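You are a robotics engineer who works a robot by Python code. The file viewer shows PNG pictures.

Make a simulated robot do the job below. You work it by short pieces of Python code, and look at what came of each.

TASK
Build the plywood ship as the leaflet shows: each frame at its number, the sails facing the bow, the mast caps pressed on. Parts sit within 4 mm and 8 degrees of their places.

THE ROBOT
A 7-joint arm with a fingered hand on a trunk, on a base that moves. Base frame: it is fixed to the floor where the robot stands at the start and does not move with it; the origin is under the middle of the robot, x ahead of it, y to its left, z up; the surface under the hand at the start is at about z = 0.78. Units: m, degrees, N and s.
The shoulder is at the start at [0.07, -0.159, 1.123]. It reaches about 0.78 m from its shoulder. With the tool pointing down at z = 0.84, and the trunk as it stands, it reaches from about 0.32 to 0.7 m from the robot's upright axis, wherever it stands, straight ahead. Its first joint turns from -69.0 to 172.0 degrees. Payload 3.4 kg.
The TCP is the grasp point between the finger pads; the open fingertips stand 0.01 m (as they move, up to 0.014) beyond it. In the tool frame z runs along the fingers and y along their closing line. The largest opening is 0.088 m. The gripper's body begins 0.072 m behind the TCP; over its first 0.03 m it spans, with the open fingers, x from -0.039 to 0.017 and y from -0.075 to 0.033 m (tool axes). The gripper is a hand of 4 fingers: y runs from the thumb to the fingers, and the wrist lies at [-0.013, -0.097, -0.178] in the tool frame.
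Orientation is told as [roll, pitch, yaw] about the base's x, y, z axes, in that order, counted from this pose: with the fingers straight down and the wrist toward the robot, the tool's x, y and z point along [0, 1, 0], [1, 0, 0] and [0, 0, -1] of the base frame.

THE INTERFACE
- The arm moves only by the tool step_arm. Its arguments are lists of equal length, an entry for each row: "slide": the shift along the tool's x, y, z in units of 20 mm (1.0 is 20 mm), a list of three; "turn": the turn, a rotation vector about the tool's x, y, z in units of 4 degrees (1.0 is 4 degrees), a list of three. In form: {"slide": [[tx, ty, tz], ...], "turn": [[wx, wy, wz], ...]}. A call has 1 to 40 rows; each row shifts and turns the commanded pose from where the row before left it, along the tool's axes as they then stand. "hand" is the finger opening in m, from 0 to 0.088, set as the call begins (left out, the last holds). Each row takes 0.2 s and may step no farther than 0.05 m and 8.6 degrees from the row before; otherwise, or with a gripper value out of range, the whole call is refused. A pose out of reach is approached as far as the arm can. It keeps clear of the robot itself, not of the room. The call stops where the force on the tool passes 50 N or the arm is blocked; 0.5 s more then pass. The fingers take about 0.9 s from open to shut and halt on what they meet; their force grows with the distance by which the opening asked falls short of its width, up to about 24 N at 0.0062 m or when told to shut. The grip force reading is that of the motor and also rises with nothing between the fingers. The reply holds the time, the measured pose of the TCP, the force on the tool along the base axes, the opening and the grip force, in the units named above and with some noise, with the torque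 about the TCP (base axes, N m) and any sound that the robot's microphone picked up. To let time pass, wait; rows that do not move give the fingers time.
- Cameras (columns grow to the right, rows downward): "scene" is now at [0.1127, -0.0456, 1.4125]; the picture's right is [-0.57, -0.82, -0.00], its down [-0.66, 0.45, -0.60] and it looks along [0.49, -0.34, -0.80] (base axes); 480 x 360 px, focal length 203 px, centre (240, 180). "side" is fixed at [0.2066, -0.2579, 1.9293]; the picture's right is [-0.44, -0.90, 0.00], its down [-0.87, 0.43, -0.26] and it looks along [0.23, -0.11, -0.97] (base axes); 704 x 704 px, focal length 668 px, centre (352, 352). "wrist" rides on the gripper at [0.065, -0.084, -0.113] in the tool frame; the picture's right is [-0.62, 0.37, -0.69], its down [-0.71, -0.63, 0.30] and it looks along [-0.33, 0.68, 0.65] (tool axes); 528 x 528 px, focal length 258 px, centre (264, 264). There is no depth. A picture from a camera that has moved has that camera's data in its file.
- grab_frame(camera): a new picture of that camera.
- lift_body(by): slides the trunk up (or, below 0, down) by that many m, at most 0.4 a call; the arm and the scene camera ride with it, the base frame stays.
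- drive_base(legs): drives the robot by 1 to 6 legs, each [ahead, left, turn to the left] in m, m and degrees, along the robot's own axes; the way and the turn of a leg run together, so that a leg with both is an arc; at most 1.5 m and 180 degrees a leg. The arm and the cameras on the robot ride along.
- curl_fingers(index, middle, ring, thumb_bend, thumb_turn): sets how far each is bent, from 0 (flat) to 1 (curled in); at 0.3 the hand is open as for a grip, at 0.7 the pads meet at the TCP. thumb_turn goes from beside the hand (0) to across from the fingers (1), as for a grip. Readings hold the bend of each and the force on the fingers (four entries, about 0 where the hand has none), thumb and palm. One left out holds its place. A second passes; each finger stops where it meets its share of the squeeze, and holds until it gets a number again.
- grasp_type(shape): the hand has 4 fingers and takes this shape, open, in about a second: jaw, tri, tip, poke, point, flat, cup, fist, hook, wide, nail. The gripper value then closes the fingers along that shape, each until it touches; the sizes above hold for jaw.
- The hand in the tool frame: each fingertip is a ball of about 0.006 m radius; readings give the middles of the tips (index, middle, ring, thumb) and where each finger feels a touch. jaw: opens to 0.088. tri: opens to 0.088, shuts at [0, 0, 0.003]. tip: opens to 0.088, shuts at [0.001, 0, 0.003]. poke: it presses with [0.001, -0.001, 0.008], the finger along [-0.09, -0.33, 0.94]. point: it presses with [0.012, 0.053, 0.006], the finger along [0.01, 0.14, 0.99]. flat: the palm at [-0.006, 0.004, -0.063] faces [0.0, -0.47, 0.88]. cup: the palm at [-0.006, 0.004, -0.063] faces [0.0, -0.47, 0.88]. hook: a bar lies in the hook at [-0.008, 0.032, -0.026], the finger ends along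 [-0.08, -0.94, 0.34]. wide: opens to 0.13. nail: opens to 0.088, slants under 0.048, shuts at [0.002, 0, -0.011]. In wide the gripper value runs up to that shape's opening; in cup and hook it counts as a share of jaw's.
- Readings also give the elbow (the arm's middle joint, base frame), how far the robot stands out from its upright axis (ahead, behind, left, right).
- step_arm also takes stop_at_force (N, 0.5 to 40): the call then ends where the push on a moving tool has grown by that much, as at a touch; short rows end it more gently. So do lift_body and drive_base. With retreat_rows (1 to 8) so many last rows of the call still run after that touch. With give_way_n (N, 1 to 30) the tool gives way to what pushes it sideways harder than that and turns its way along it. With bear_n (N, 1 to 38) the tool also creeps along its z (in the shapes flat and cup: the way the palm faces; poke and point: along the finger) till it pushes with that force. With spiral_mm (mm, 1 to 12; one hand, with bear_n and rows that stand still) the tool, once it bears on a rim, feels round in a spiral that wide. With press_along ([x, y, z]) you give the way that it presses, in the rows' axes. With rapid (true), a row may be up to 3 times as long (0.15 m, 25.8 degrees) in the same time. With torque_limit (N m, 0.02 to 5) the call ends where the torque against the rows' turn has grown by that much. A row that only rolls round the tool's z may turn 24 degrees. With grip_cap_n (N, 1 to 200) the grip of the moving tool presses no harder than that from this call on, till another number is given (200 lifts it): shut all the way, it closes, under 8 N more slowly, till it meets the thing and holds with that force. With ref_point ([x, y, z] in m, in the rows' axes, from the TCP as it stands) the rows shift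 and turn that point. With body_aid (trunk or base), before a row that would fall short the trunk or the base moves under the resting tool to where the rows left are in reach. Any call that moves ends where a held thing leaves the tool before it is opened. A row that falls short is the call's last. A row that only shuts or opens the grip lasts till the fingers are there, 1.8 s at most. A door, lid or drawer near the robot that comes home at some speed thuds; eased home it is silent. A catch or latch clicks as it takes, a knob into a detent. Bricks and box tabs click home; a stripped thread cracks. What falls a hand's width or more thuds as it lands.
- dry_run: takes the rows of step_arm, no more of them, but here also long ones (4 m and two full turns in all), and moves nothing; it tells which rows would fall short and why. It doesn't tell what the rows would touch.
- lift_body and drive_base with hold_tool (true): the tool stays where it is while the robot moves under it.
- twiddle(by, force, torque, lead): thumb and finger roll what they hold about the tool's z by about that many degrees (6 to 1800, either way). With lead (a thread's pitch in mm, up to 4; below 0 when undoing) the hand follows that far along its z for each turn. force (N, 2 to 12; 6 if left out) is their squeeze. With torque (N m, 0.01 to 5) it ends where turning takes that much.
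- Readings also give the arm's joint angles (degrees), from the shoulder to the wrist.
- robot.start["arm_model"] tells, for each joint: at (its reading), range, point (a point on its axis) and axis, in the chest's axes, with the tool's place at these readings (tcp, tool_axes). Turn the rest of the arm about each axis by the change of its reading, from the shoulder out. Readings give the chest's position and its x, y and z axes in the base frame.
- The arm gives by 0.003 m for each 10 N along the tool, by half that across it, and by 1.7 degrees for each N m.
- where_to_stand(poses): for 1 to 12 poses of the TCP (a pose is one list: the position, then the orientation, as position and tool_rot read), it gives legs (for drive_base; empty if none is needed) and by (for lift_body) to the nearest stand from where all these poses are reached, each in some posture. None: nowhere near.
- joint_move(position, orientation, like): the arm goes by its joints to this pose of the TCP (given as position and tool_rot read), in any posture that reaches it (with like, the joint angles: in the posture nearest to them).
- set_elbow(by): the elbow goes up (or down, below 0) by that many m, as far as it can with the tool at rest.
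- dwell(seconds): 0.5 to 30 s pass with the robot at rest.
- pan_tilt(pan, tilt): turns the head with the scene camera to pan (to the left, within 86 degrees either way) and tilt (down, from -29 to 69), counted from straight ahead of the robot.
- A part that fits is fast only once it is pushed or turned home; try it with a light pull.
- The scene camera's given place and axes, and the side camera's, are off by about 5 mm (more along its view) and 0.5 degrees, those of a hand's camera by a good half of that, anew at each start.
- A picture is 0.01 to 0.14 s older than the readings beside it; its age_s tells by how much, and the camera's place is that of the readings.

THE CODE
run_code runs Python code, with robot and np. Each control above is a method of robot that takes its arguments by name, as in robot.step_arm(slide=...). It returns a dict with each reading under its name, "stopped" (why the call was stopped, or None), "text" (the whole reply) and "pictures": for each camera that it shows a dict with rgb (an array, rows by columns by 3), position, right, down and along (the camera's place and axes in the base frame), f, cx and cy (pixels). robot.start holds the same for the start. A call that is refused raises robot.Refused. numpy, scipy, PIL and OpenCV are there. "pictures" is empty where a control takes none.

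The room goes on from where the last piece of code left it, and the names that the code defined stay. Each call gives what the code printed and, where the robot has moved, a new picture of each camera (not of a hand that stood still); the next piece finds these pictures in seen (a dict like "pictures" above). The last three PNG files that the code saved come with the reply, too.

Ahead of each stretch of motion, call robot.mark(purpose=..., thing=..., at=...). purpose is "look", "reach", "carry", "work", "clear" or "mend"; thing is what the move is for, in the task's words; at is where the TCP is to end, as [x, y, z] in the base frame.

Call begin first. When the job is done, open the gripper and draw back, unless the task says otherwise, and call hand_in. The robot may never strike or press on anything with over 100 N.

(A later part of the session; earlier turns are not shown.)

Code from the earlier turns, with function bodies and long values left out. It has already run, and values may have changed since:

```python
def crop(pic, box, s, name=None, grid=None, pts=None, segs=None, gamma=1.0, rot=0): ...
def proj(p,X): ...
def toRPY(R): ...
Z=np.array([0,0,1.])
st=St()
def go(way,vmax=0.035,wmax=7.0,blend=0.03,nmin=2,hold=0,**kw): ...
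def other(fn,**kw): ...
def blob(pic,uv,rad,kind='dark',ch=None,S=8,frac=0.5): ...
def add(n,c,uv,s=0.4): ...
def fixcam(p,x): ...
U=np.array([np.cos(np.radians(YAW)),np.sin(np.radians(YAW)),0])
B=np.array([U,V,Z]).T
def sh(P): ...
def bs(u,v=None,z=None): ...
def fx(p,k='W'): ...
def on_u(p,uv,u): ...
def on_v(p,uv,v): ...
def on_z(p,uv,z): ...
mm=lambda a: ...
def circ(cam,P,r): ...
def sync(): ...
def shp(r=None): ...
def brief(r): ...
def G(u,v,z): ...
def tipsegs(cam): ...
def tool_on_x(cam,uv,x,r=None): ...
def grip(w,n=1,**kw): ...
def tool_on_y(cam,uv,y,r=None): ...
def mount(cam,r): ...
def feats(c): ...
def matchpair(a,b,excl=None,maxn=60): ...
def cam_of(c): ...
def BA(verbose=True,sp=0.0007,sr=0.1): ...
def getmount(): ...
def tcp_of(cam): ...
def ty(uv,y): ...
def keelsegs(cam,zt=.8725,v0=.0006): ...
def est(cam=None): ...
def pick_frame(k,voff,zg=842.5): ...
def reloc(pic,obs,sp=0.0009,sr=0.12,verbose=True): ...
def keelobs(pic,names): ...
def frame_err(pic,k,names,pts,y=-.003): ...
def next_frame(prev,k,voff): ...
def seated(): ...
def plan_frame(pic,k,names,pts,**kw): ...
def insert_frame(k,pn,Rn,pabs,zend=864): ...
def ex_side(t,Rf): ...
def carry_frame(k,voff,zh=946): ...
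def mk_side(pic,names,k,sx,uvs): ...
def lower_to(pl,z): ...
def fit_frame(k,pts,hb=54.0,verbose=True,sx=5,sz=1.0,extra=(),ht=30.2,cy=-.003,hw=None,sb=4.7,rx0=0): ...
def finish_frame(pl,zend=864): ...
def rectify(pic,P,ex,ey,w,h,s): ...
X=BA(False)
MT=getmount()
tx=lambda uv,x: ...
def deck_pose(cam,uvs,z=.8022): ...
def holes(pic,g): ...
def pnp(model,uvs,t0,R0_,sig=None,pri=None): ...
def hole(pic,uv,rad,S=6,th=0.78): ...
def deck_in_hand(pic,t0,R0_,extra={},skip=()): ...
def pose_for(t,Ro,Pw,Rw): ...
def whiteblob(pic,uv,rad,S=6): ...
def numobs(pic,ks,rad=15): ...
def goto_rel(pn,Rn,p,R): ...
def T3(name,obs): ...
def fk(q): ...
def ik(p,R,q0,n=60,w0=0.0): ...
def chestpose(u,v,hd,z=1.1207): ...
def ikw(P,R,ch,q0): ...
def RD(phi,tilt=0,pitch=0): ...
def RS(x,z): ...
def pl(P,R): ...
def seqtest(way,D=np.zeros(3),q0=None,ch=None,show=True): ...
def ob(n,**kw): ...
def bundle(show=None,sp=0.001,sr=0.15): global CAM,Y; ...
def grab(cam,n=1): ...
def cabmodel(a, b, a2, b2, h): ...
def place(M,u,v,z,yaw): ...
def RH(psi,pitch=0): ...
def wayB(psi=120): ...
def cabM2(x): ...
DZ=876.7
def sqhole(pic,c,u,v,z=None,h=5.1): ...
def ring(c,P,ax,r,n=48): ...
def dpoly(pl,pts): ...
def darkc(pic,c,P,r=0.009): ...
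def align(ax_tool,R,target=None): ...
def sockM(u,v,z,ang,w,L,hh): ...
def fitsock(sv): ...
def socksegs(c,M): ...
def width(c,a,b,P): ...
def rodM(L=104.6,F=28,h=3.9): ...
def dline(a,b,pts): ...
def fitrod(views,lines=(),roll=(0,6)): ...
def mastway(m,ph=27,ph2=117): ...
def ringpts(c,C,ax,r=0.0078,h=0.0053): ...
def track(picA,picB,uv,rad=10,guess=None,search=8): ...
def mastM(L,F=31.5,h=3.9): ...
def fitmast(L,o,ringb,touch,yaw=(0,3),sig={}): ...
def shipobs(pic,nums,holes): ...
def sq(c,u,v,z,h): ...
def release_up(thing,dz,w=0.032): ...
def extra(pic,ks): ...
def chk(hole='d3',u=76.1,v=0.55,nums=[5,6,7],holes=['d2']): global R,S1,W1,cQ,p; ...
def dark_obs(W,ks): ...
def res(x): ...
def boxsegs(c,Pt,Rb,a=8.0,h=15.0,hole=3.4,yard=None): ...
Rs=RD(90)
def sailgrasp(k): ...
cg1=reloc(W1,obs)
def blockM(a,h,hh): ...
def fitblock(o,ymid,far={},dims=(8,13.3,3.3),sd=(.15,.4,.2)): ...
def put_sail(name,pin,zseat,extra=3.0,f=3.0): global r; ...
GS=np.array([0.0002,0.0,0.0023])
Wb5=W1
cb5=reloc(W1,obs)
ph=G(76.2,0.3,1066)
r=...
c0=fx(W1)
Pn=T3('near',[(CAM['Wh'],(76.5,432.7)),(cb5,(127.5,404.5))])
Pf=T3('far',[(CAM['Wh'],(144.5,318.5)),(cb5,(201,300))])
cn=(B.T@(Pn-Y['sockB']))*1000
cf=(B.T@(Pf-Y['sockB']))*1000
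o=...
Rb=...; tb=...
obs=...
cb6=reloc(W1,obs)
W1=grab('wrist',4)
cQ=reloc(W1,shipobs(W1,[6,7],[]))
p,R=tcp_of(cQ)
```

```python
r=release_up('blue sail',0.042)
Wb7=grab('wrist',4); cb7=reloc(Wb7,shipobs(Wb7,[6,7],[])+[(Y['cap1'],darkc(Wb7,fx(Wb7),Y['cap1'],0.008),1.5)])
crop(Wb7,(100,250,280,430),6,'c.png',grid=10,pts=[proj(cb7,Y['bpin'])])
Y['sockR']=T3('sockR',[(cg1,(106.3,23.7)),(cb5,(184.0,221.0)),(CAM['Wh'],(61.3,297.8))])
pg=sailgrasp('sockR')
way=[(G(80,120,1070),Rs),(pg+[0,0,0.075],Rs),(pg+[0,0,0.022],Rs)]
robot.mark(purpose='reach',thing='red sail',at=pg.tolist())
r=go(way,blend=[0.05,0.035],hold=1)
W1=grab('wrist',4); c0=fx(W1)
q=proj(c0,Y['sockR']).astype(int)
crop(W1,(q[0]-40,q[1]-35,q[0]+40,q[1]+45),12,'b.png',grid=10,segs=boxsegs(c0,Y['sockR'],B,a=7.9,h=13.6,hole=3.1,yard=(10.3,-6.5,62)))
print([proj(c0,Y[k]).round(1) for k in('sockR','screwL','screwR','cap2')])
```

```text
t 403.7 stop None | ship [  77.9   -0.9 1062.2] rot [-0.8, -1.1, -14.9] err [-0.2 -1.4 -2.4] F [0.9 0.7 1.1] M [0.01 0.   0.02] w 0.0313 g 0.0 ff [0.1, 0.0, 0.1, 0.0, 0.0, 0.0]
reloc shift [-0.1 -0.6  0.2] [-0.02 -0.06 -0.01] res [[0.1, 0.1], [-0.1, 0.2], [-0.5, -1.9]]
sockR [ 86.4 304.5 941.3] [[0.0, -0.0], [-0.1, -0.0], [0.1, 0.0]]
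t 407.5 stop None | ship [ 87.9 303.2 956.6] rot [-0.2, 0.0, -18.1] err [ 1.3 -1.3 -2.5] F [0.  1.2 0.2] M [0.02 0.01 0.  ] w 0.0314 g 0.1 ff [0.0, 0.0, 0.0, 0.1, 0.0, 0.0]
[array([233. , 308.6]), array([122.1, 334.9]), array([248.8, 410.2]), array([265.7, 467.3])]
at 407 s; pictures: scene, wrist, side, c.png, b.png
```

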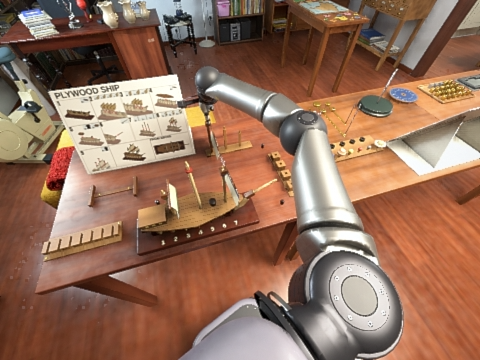

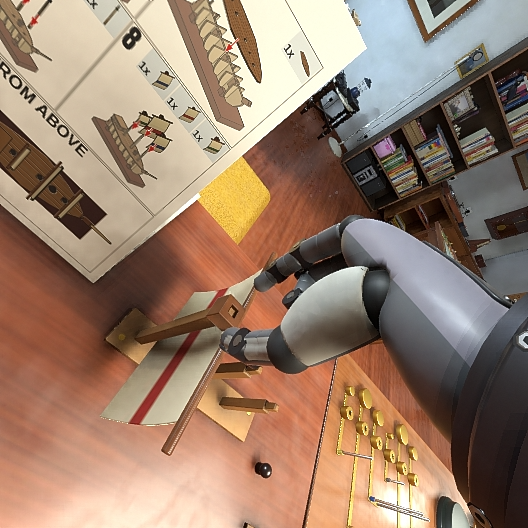

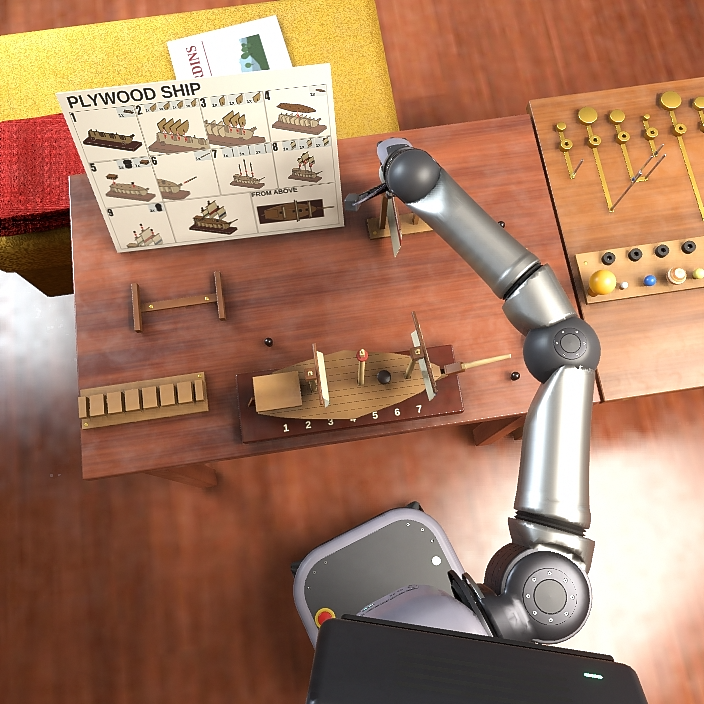

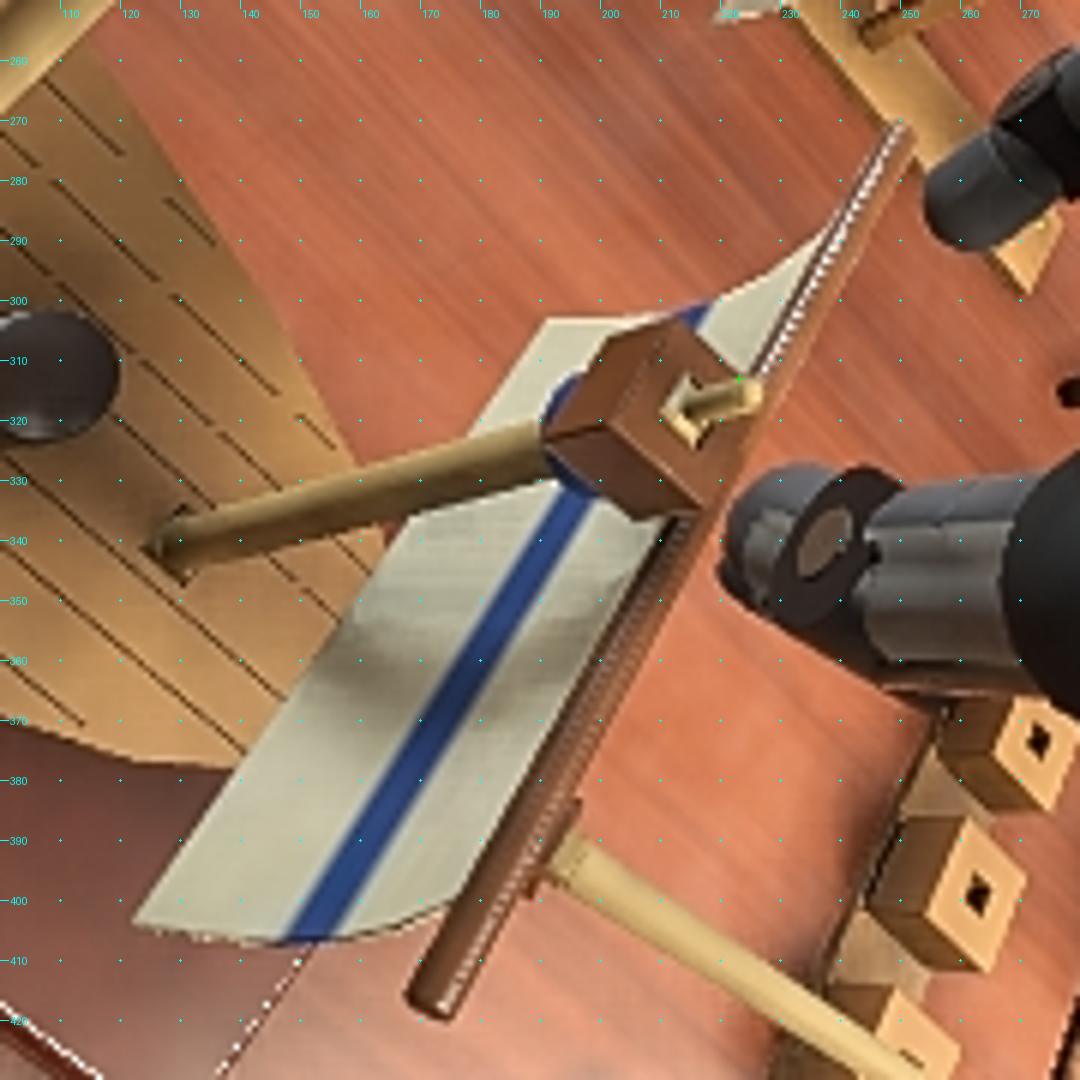

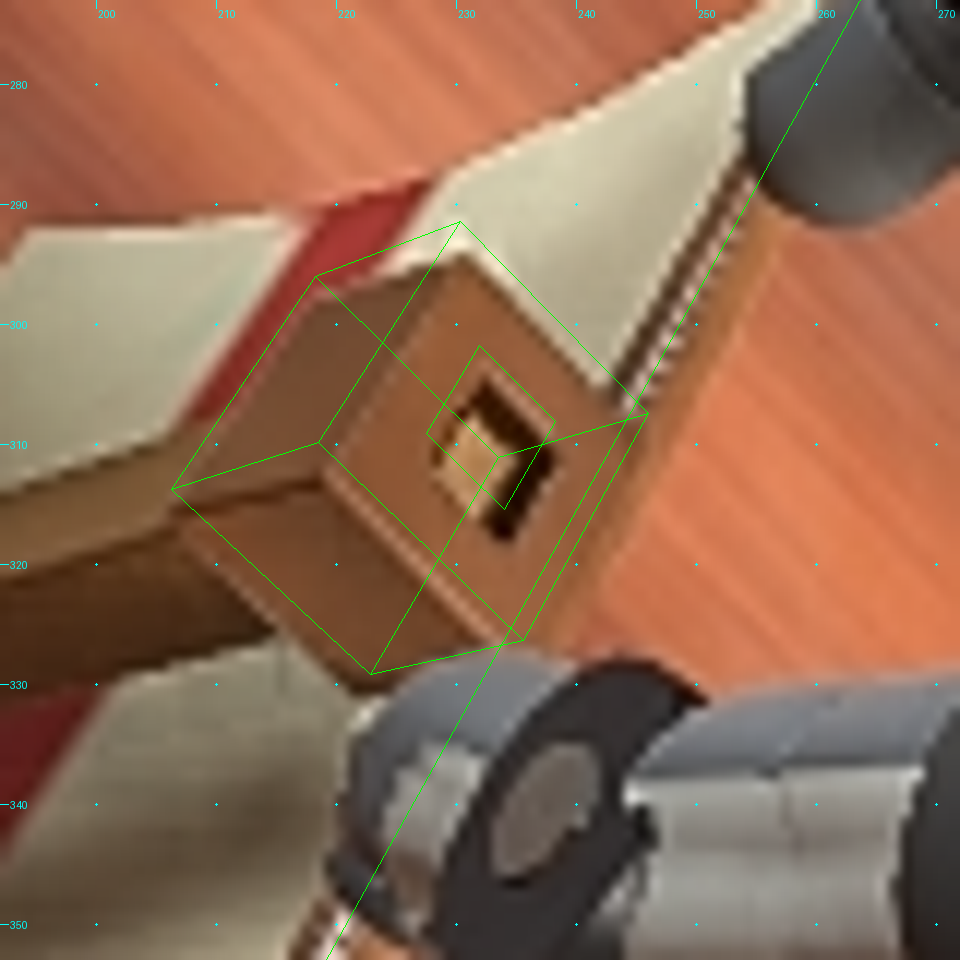

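```python
Wr5=W1
s2=track(Wb5,W1,proj(cb5,Y['cap2']),rad=9,guess=(264.5,469),search=4); print(s2)
obs=[(Y['sockR'],np.array([233.0,311.4]),.4),(Y['cap2'],s2[0],1.0)]
cr5=reloc(W1,obs); p,R=tcp_of(cr5); print(mm(sh(p)))
pc,Rc=goto_rel(pg-0.0008*U-[0,0,0.0006],Rs,p,R); print(mm(sh(pc)))
robot.mark(purpose='reach',thing='red sail',at=pg.tolist())
r=go([(pc+[0,0,0.012],Rc),(pc,Rc)],blend=0.004,vmax=0.012,stop_at_force=2.5)
W1=grab('wrist',4); c0=fx(W1)
crop(W1,(210,260,290,345),12,'b.png',grid=10,segs=boxsegs(MT,GS-[0,0,0.0068],Rs.T@B,a=7.9,h=13.6,hole=3.1,yard=(10.3,-6.5,45)))
```

```text
(array([265.5982, 469.9563]), np.float32(0.9018619))
reloc shift [-0.9  1.1  0.1] [ 0.1  0.  -0. ] res [[-0.0, -0.1], [0.1, -0.5]]
[ 87.1 303.9 957.4]
[ 85.3 305.1 938.2]
t 409.0 stop None | ship [ 86.6 304.8 937.3] rot [0.3, 0.0, -18.1] err [ 1.4 -0.3 -0.9] F [-0.4 -0.9  0.1] M [ 0.02 -0.04  0.02] w 0.0314 g 0.1 ff [0.0, 0.0, 0.0, 0.0, 0.0, 0.0]
at 409 s; pictures: scene, wrist, side, b.png
```

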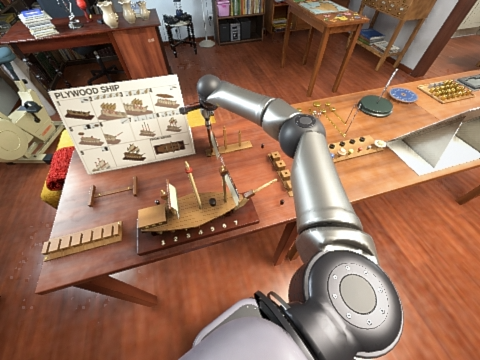

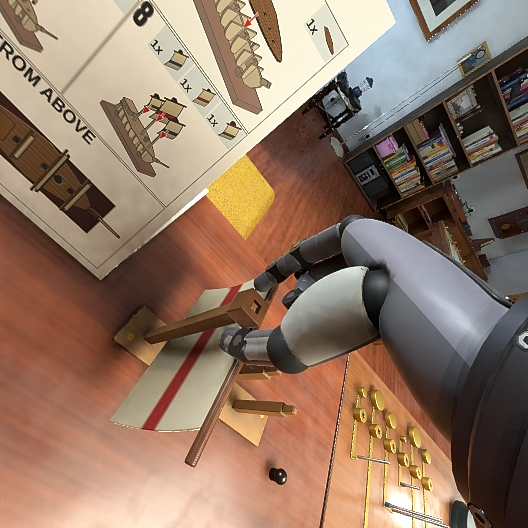

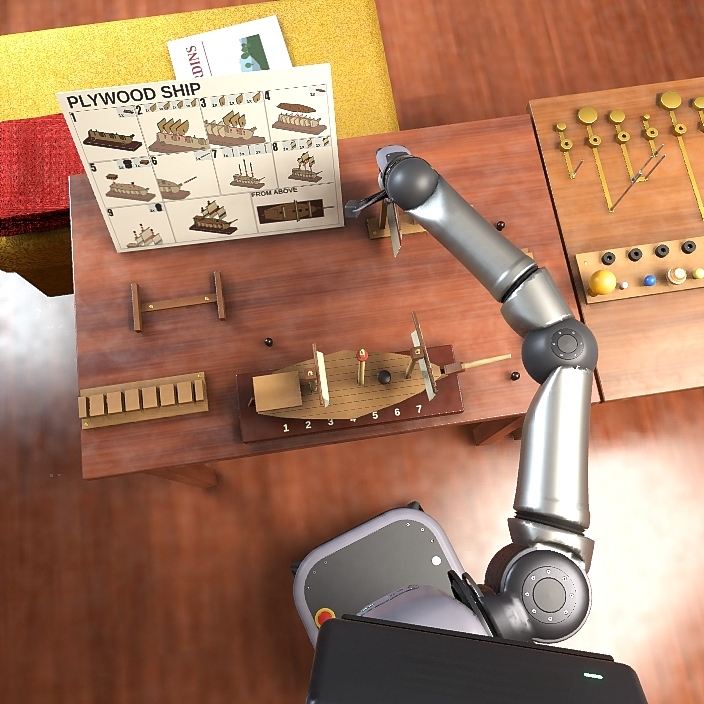

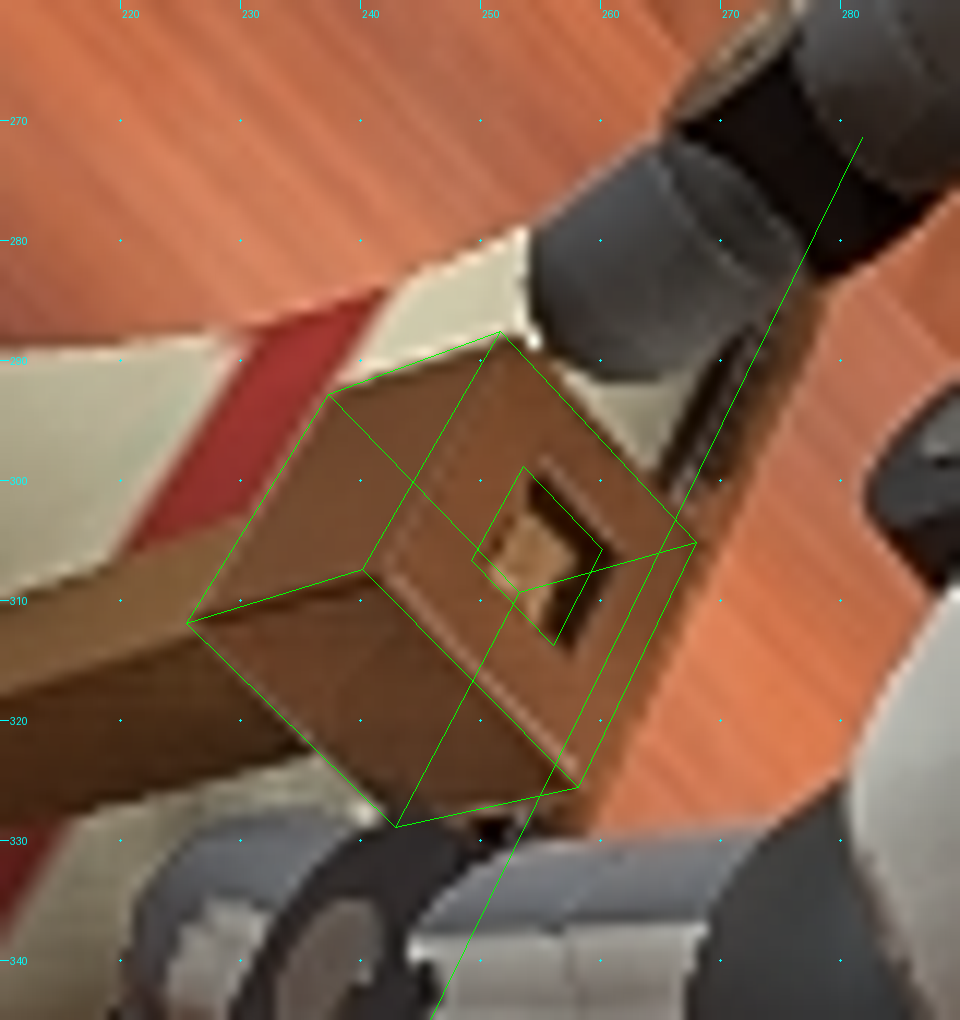

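```python
robot.mark(purpose='reach',thing='red sail',at=st.p.tolist())
r=grip(0.0,1,grip_cap_n=14)
print(r['fingertips'])
ok=r['finger forces'][0]>8 and abs(r['fingertips'][0][1]-0.0113)<0.002 and abs(r['contact_force'][2])<2
ph=G(0.5,0.5,1105)
if ok:
    robot.mark(purpose='carry',thing='red sail',at=ph.tolist())
    r=go([(st.p+[0,0,0.028],None)],vmax=0.01,stop_at_force=5)
    if not r['stopped'] and r['finger forces'][0]>8:
        way=[(G(87,195,1075),Rs),(G(9,130,1112),Rs),(G(7,45,1111),Rs),(ph,Rs)]
        r=go(way,vmax=0.035,blend=[0.05,0.03,0.02],hold=2)
print(r['fingertips'])
W1=grab('wrist',4); c0=fx(W1)
crop(W1,(0,0,528,528),2,'a.png',grid=50,pts=[proj(c0,Y[k]) for k in('gpin','rpin','bpin','cap1')])
crop(W1,(190,270,280,350),12,'b.png',grid=10,pts=[proj(c0,Y['rpin'])],segs=[ring(c0,Y['rpin']-[0,0,dz],Z,0.00773,40) for dz in(.0255,.0308)])
crop(W1,(90,385,230,475),7,'c.png',grid=10)
```

```text
t 410.5 stop None | ship [ 86.2 305.  936.8] rot [0.5, 0.1, -18.1] err [ 0.9 -0.1 -1.4] F [-1.6 -0.5  0.1] M [-0.01  0.01 -0.02] w 0.0119 g 13.7 ff [14.2, 0.1, 0.0, 0.0, 14.5, 0.0]
    {'mean force': [0.41, -0.16, 0.18], 'touch': [[0.0033, 0.0073, 0.0037], None, None, [0.0007, -0.0087, 0.002]]}
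[[0.0033, 0.01, 0.0035], [-0.0069, -0.0035, -0.0425], [-0.0211, -0.0066, -0.0484], [-0.0012, -0.0128, 0.002]]
t 412.3 stop None | ship [ 86.8 304.2 962.8] rot [0.3, 0.0, -17.9] err [ 1.6 -0.9 -3.4] F [ 0.8 -0.6 -0.9] M [ 0.02 -0.02  0.02] w 0.0081 g 13.7 ff [13.4, 0.1, 0.0, 0.1, 13.6, 0.0]
    {'touch': [[0.0016, 0.0074, 0.0037], None, None, [-0.0005, -0.0086, 0.002]]}
t 416.2 stop None | ship [   1.1   -0.7 1104.7] rot [-0.2, 0.1, -18.1] err [ 0.6 -1.2 -0.3] F [-0.1  0.1 -0.1] M [0.01 0.   0.01] w 0.008 g 14.0 ff [13.6, 0.0, 0.0, 0.0, 13.9, 0.0]
    {'mean force': [0.0, 0.0, 0.07], 'touch': [[0.0017, 0.0065, 0.0039], None, None, [0.0002, -0.009, 0.0024]]}
[[-0.0004, 0.0108, 0.0037], [-0.0065, -0.0016, -0.0487], [-0.0207, -0.0044, -0.0552], [-0.0007, -0.0123, 0.0015]]
at 416 s; pictures: scene, wrist, side, a.png, b.png, c.png
```

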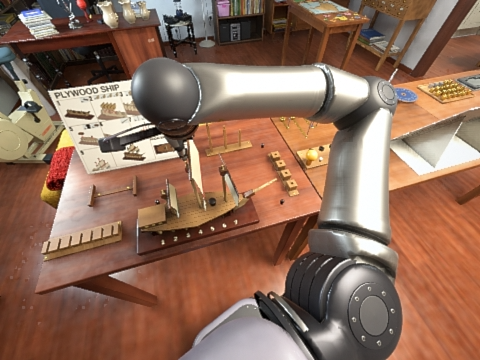

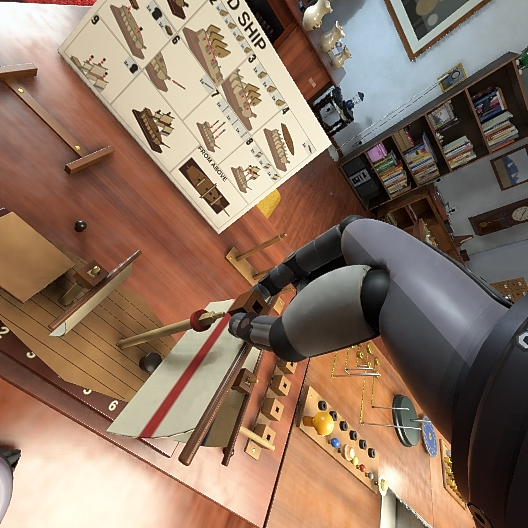

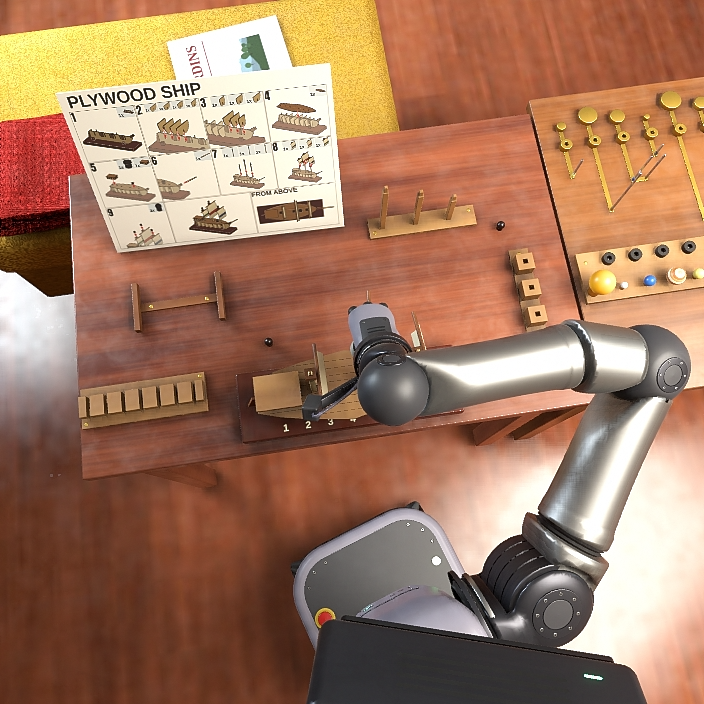

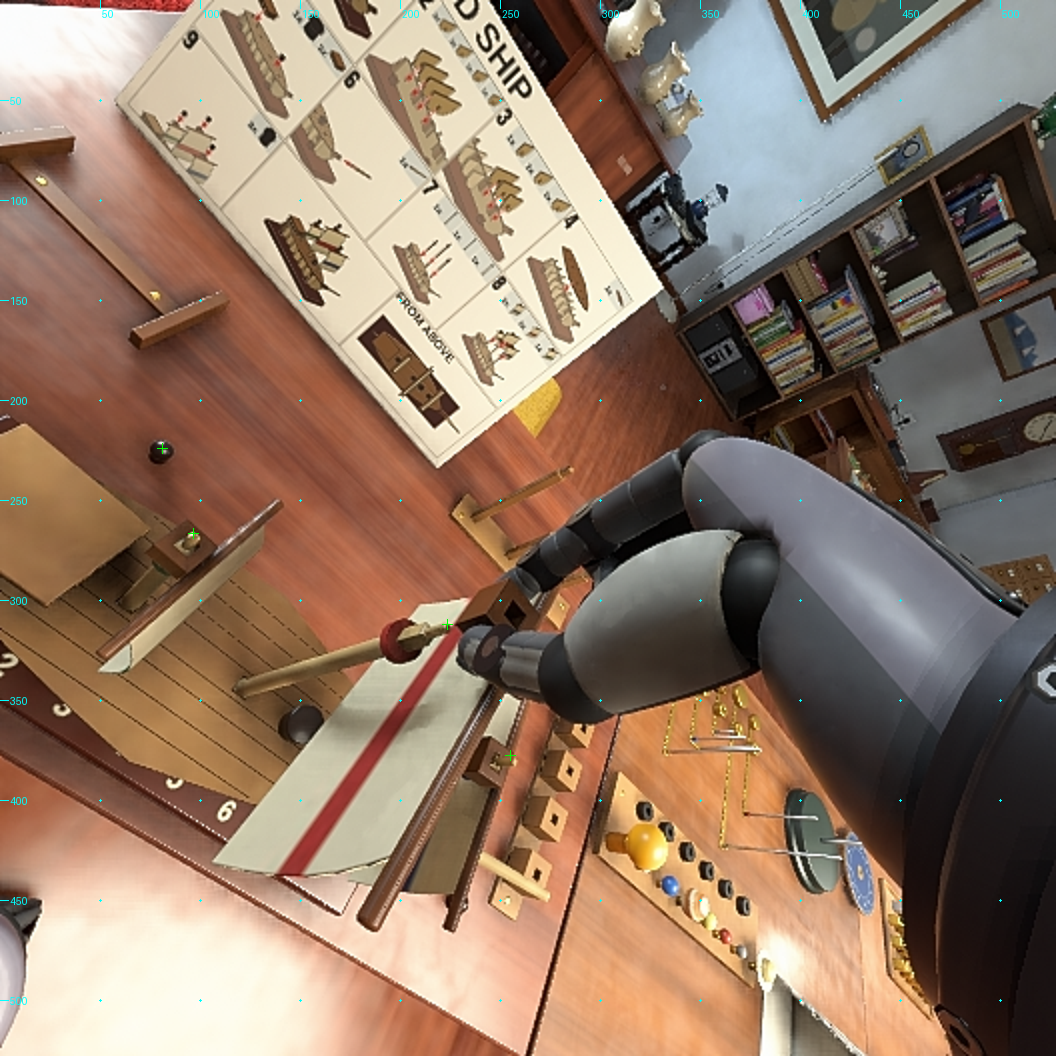

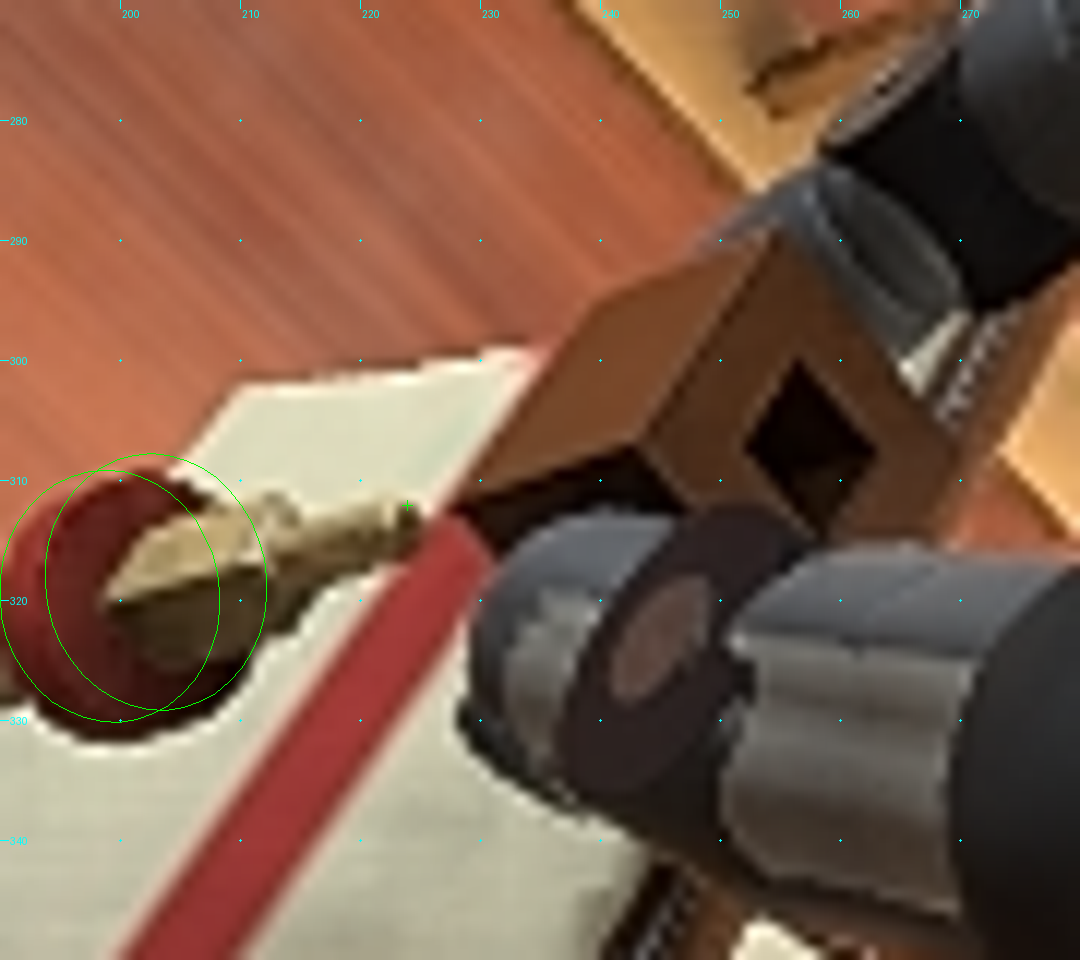

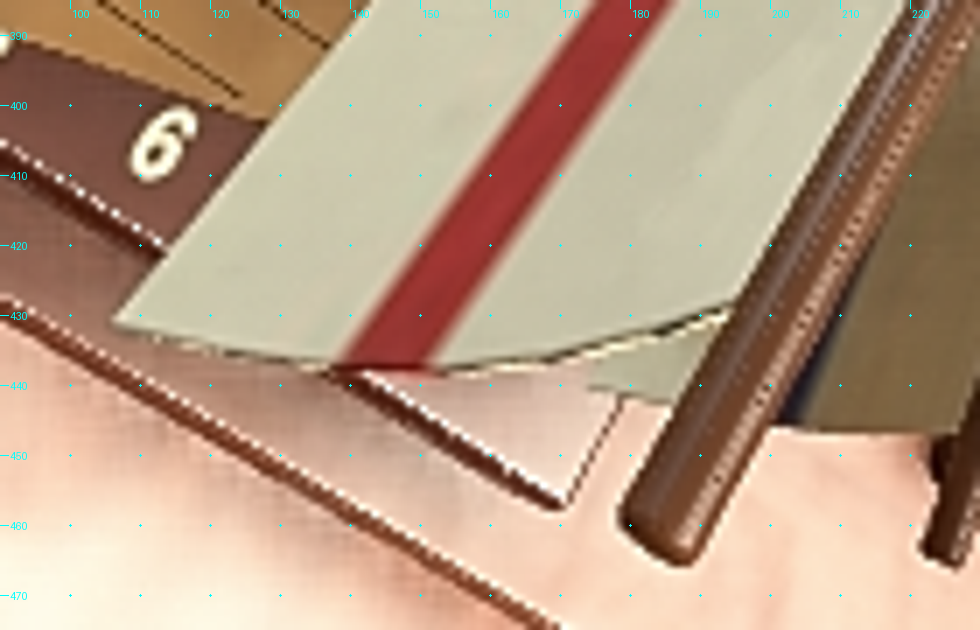

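```python
Pn=T3('near',[(cr5,(100,416)),(cb5,(33,374))]); Pf=T3('far',[(cr5,(194,292)),(CAM['Wh'],(97.5,274.5))])
cn=(B.T@(Pn-Y['sockR']))*1000; cf=(B.T@(Pf-Y['sockR']))*1000; print(cn.round(1),cf.round(1))
hw=np.linalg.norm(cn-cf)/2; dz=np.linalg.norm((cn+cf)[1:]/2)
o={'tbf':(254.6,289.2),'tbn':(243.0,307.0),'bbn':(227.3,312.2),'bbf':(239.6,295.2),'tff':(270.2,307.6),'hbf':(256.4,299.8),'hff':(262.7,307.3),'hbn':(251.8,307.0)}
tb,Rb=fitblock(o,-0.7,{'c':((13.8,-hw,-dz),(106,430.7),2.0),'d':((13.8,hw,-dz),(210,302.2),2.0),'y':((10.3,-78,-6.5),(183.8,462),2)},dims=(7.9,13.7,3.1),sd=(.1,.2,.1))
Wr6=W1
obs=shipobs(W1,[6],[])+[(Y['rpin'],np.array([223.7,313.8]),.8),(Y['cap1'],np.array([81,225.2]),1),(X['d2'],np.array([121.3,343.7]),1.0)]
cr6=reloc(W1,obs); p,R=tcp_of(cr6); print(mm(sh(p)),'hole bottom',mm(sh(p+R@tb)),'axes',(B.T@R@Rb).round(3))
print('pin',mm(on_z(cr6,(223.7,313.8),1.0775)))
crop(W1,(100,322,140,362),20,'a.png',grid=5,segs=[sq(cr6,0.1,0.7,DZ,5.1)])
crop(W1,(225,355,275,405),16,'b.png',grid=5,pts=[proj(cr6,Y['bpin'])])
crop(W1,(70,245,120,295),16,'c.png',grid=5,pts=[proj(cr6,Y['gpin'])])
```

```text
near [ 97.7 235.  804. ] [[0.3, -0.4], [-0.2, 0.3]]
far [ 96.3 376.2 803.4] [[0.0, -0.1], [0.0, 0.1]]
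[  11.3  -69.5 -137.2] [   9.9   71.7 -137.9]
top [-0.94  0.   -5.51] rot [-1.87 -1.59 -4.24] [ 7.83 13.85  3.1 ] sd [0.24 0.29 0.4  0.37 0.46 0.43] max 2.9
reloc shift [-0.4  0.7  0.1] [0.07 0.01 0.04] res [[-0.2, -0.2], [0.0, -0.1], [-0.1, 0.1], [0.7, -0.0]]
[   1.1   -0.6 1104.1] hole bottom [   2.4   -1.1 1095.8] axes [[ 0.997  0.075 -0.028]
 [-0.074  0.997  0.033]
 [ 0.03  -0.03   0.999]]
pin [   0.5    0.5 1077.5]
at 416 s; pictures: a.png, b.png, c.png
```

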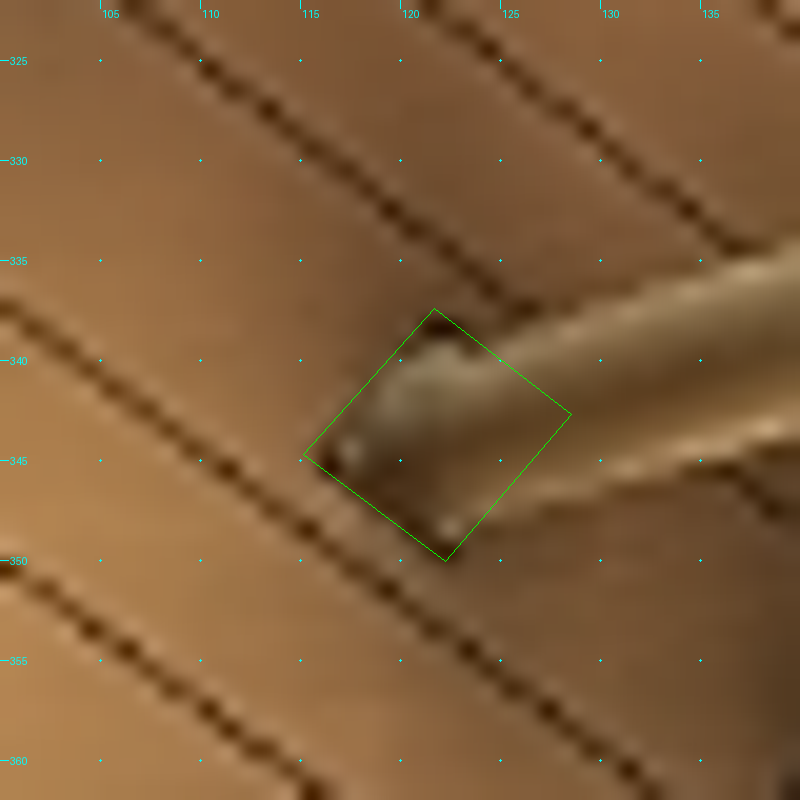

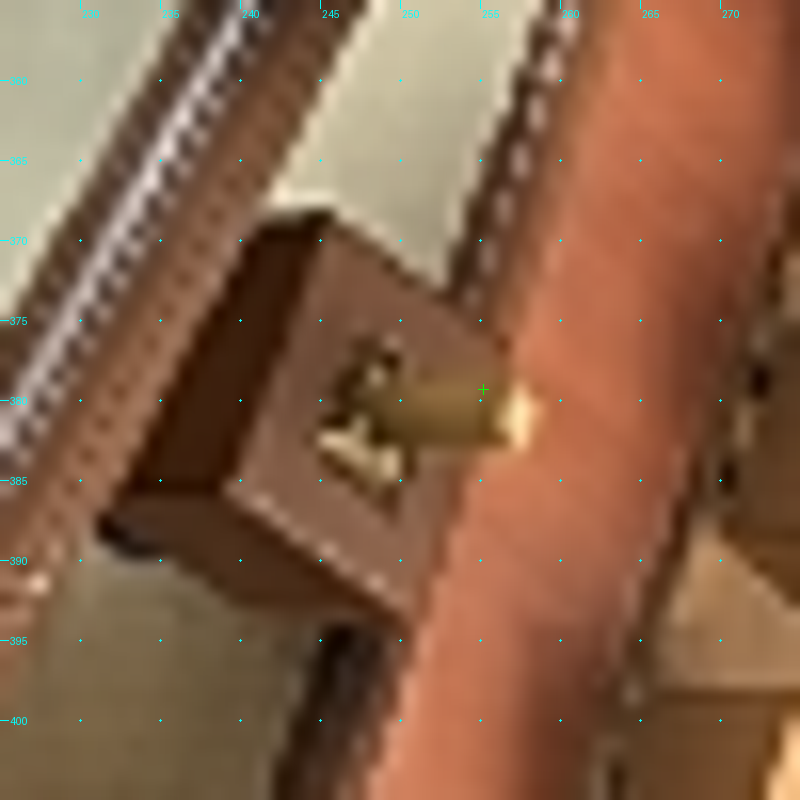

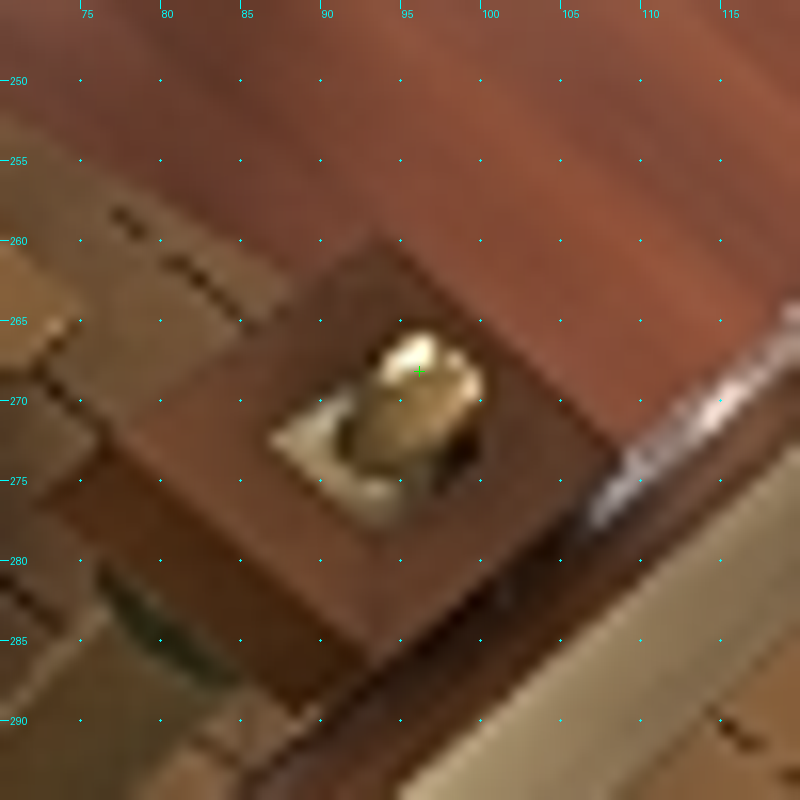

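```python
put_sail('red sail',G(0.4,0.5,1077.5),1051.9)
W1=grab('wrist',4)
cQ=reloc(W1,[(Y['cap1'],darkc(W1,fx(W1),Y['cap1'],0.008),1.5)]); p,R=tcp_of(cQ); print(mm(sh(p)),'hole bottom',mm(sh(p+R@tb)))
crop(W1,(190,270,280,350),12,'b.png',grid=10,pts=[proj(cQ,Y['rpin'])],segs=[ring(cQ,Y['rpin']-[0,0,dz],Z,0.00773,40) for dz in(.0255,.0308)])
```

```text
shift [-1.8  1.2  0. ] depth 43.9 gap 18.3
t 419.8 stop stopped in row 14: the force on the tool changed by as much as was asked; the commanded pose now lies on the row's line, as far along as the tool got | ship [  -1.5    0.8 1058.7] rot [1.7, -1.7, -13.6] err [0. 0. 0.] F [1.1 0.7 1. ] M [ 0.01 -0.04  0.  ] w 0.0081 g 13.9 ff [13.8, 0.1, 0.0, 0.0, 14.0, 0.0]
    {'touch': [[0.0004, 0.0067, 0.0039], None, None, [0.0, -0.0093, 0.0022]], 'stopped in row 14': "the force on the tool changed by as much as was asked; the commanded pose now lies on the row's line, as far along as the tool got"}
reloc shift [-0.1  0.3  0.2] [0.04 0.02 0.03] res [[0.6, -1.4]]
[  -1.6    0.8 1059.2] hole bottom [  -0.5    0.7 1050.8]
at 420 s; pictures: scene, wrist, side, b.png
```

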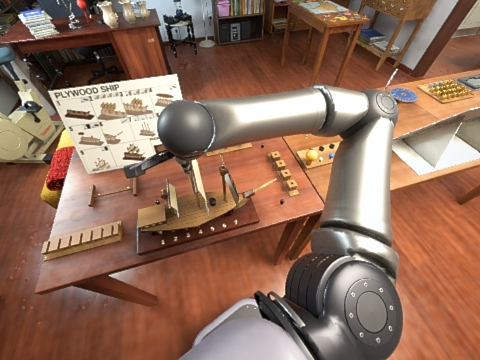

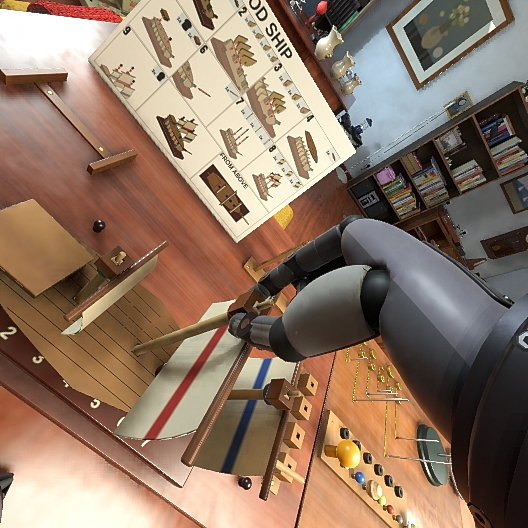

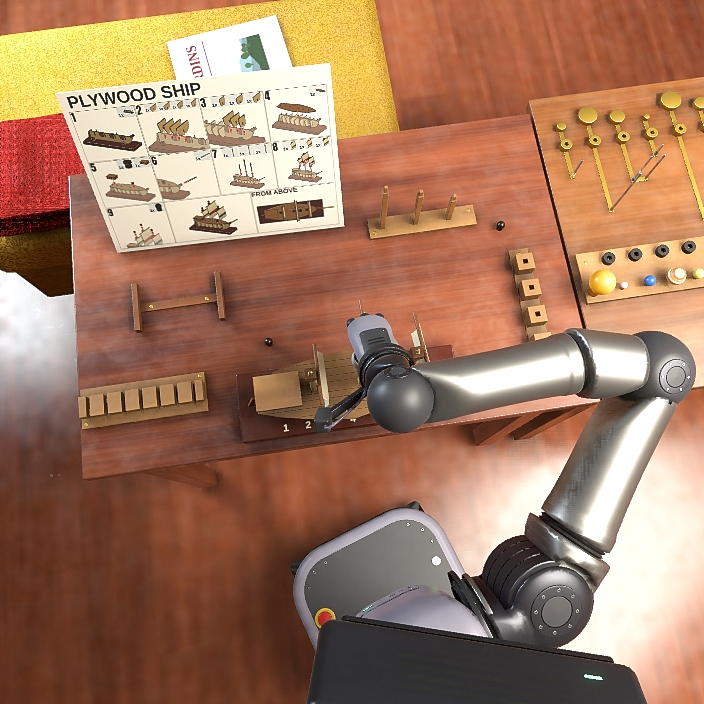

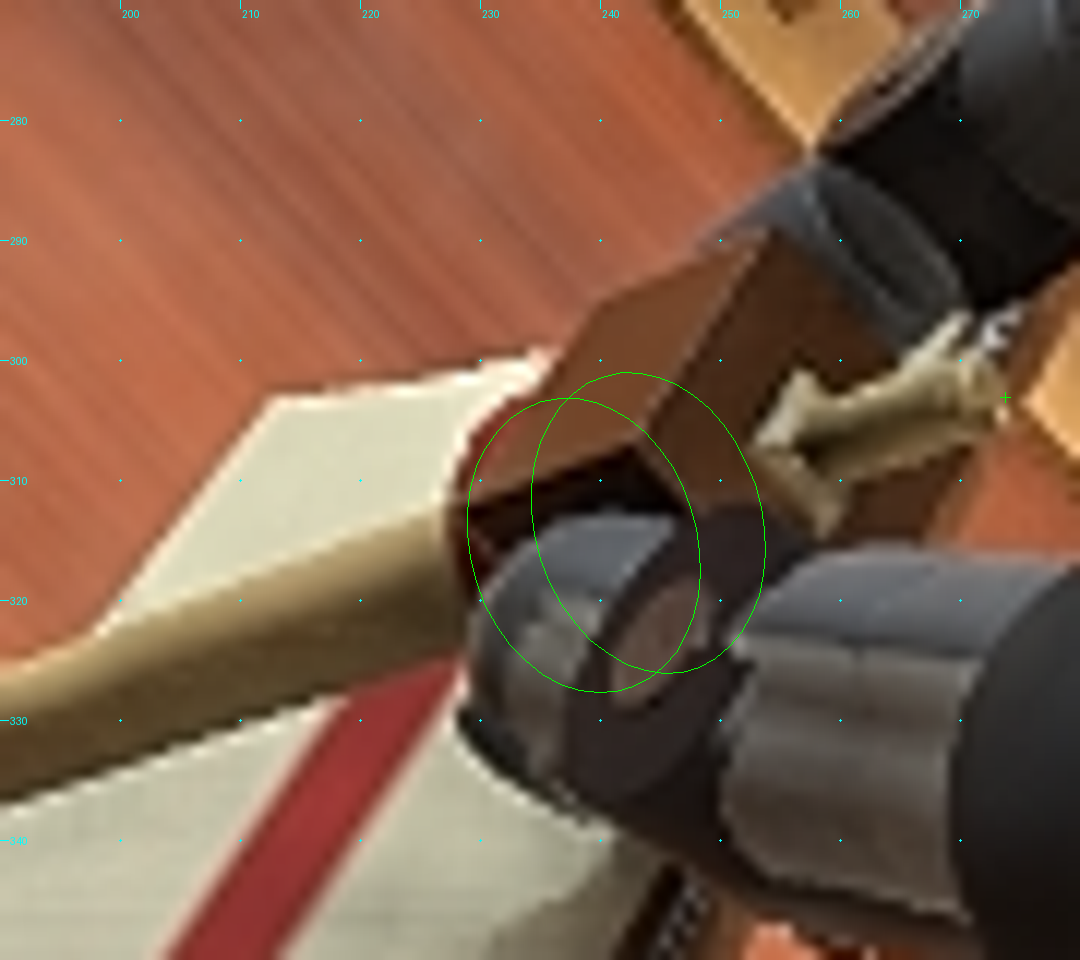

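```python
r=release_up('red sail',0.042)
Wr7=grab('wrist',4)
crop(Wr7,(60,220,300,480),4,'c.png',grid=20)
am=robot.start['arm_model']; print(am)
print(r['text'])
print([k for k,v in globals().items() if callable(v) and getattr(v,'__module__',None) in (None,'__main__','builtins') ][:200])
```

```text
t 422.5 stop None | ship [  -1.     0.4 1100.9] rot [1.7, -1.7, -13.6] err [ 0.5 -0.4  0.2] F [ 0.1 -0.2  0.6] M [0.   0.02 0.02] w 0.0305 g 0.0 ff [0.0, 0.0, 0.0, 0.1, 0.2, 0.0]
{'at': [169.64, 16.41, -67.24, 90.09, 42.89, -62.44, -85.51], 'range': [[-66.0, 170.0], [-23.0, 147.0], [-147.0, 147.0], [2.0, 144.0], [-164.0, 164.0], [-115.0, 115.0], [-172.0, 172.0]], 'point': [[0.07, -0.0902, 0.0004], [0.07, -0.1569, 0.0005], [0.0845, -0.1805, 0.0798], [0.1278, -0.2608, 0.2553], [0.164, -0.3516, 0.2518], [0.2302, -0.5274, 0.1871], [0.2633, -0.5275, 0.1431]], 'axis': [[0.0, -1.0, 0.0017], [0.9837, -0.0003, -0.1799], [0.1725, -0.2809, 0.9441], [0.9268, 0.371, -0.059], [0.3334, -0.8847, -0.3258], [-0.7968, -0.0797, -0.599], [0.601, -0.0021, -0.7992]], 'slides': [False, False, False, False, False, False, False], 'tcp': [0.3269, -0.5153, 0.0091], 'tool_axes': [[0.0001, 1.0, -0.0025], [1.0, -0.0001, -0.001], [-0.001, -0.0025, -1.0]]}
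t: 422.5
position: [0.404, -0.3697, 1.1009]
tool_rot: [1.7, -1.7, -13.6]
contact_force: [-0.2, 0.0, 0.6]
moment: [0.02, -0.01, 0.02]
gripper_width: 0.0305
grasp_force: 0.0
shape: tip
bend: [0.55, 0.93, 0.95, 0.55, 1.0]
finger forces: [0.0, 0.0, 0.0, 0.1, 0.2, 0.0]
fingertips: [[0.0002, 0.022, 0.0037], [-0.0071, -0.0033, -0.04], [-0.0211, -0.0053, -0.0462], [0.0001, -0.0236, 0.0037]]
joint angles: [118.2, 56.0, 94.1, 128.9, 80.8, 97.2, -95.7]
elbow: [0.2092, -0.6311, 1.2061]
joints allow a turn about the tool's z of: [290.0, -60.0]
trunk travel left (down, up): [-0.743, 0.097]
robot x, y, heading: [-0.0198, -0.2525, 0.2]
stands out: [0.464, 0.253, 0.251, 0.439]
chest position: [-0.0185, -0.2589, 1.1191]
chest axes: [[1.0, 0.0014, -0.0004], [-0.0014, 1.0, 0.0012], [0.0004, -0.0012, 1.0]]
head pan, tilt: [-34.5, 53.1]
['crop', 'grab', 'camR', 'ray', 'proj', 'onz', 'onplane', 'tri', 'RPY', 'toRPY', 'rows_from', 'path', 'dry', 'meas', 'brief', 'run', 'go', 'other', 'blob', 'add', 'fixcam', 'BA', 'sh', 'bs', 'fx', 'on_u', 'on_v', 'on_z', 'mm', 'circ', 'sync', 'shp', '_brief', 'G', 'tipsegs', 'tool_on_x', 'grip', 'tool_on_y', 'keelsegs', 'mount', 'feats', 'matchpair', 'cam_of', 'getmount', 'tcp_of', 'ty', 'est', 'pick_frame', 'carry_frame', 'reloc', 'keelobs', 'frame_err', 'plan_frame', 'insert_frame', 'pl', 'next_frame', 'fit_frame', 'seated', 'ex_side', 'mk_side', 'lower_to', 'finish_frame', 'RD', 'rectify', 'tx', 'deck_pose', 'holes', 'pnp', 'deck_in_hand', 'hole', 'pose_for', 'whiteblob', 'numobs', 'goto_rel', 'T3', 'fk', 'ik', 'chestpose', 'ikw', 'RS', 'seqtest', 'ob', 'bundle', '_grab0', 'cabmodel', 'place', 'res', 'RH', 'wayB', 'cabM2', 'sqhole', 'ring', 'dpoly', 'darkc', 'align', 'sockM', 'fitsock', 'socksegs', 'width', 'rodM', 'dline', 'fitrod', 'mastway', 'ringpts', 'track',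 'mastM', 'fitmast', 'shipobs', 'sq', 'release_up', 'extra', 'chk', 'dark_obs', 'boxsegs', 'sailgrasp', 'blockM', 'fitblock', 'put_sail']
at 423 s; pictures: scene, wrist, side, c.png
```

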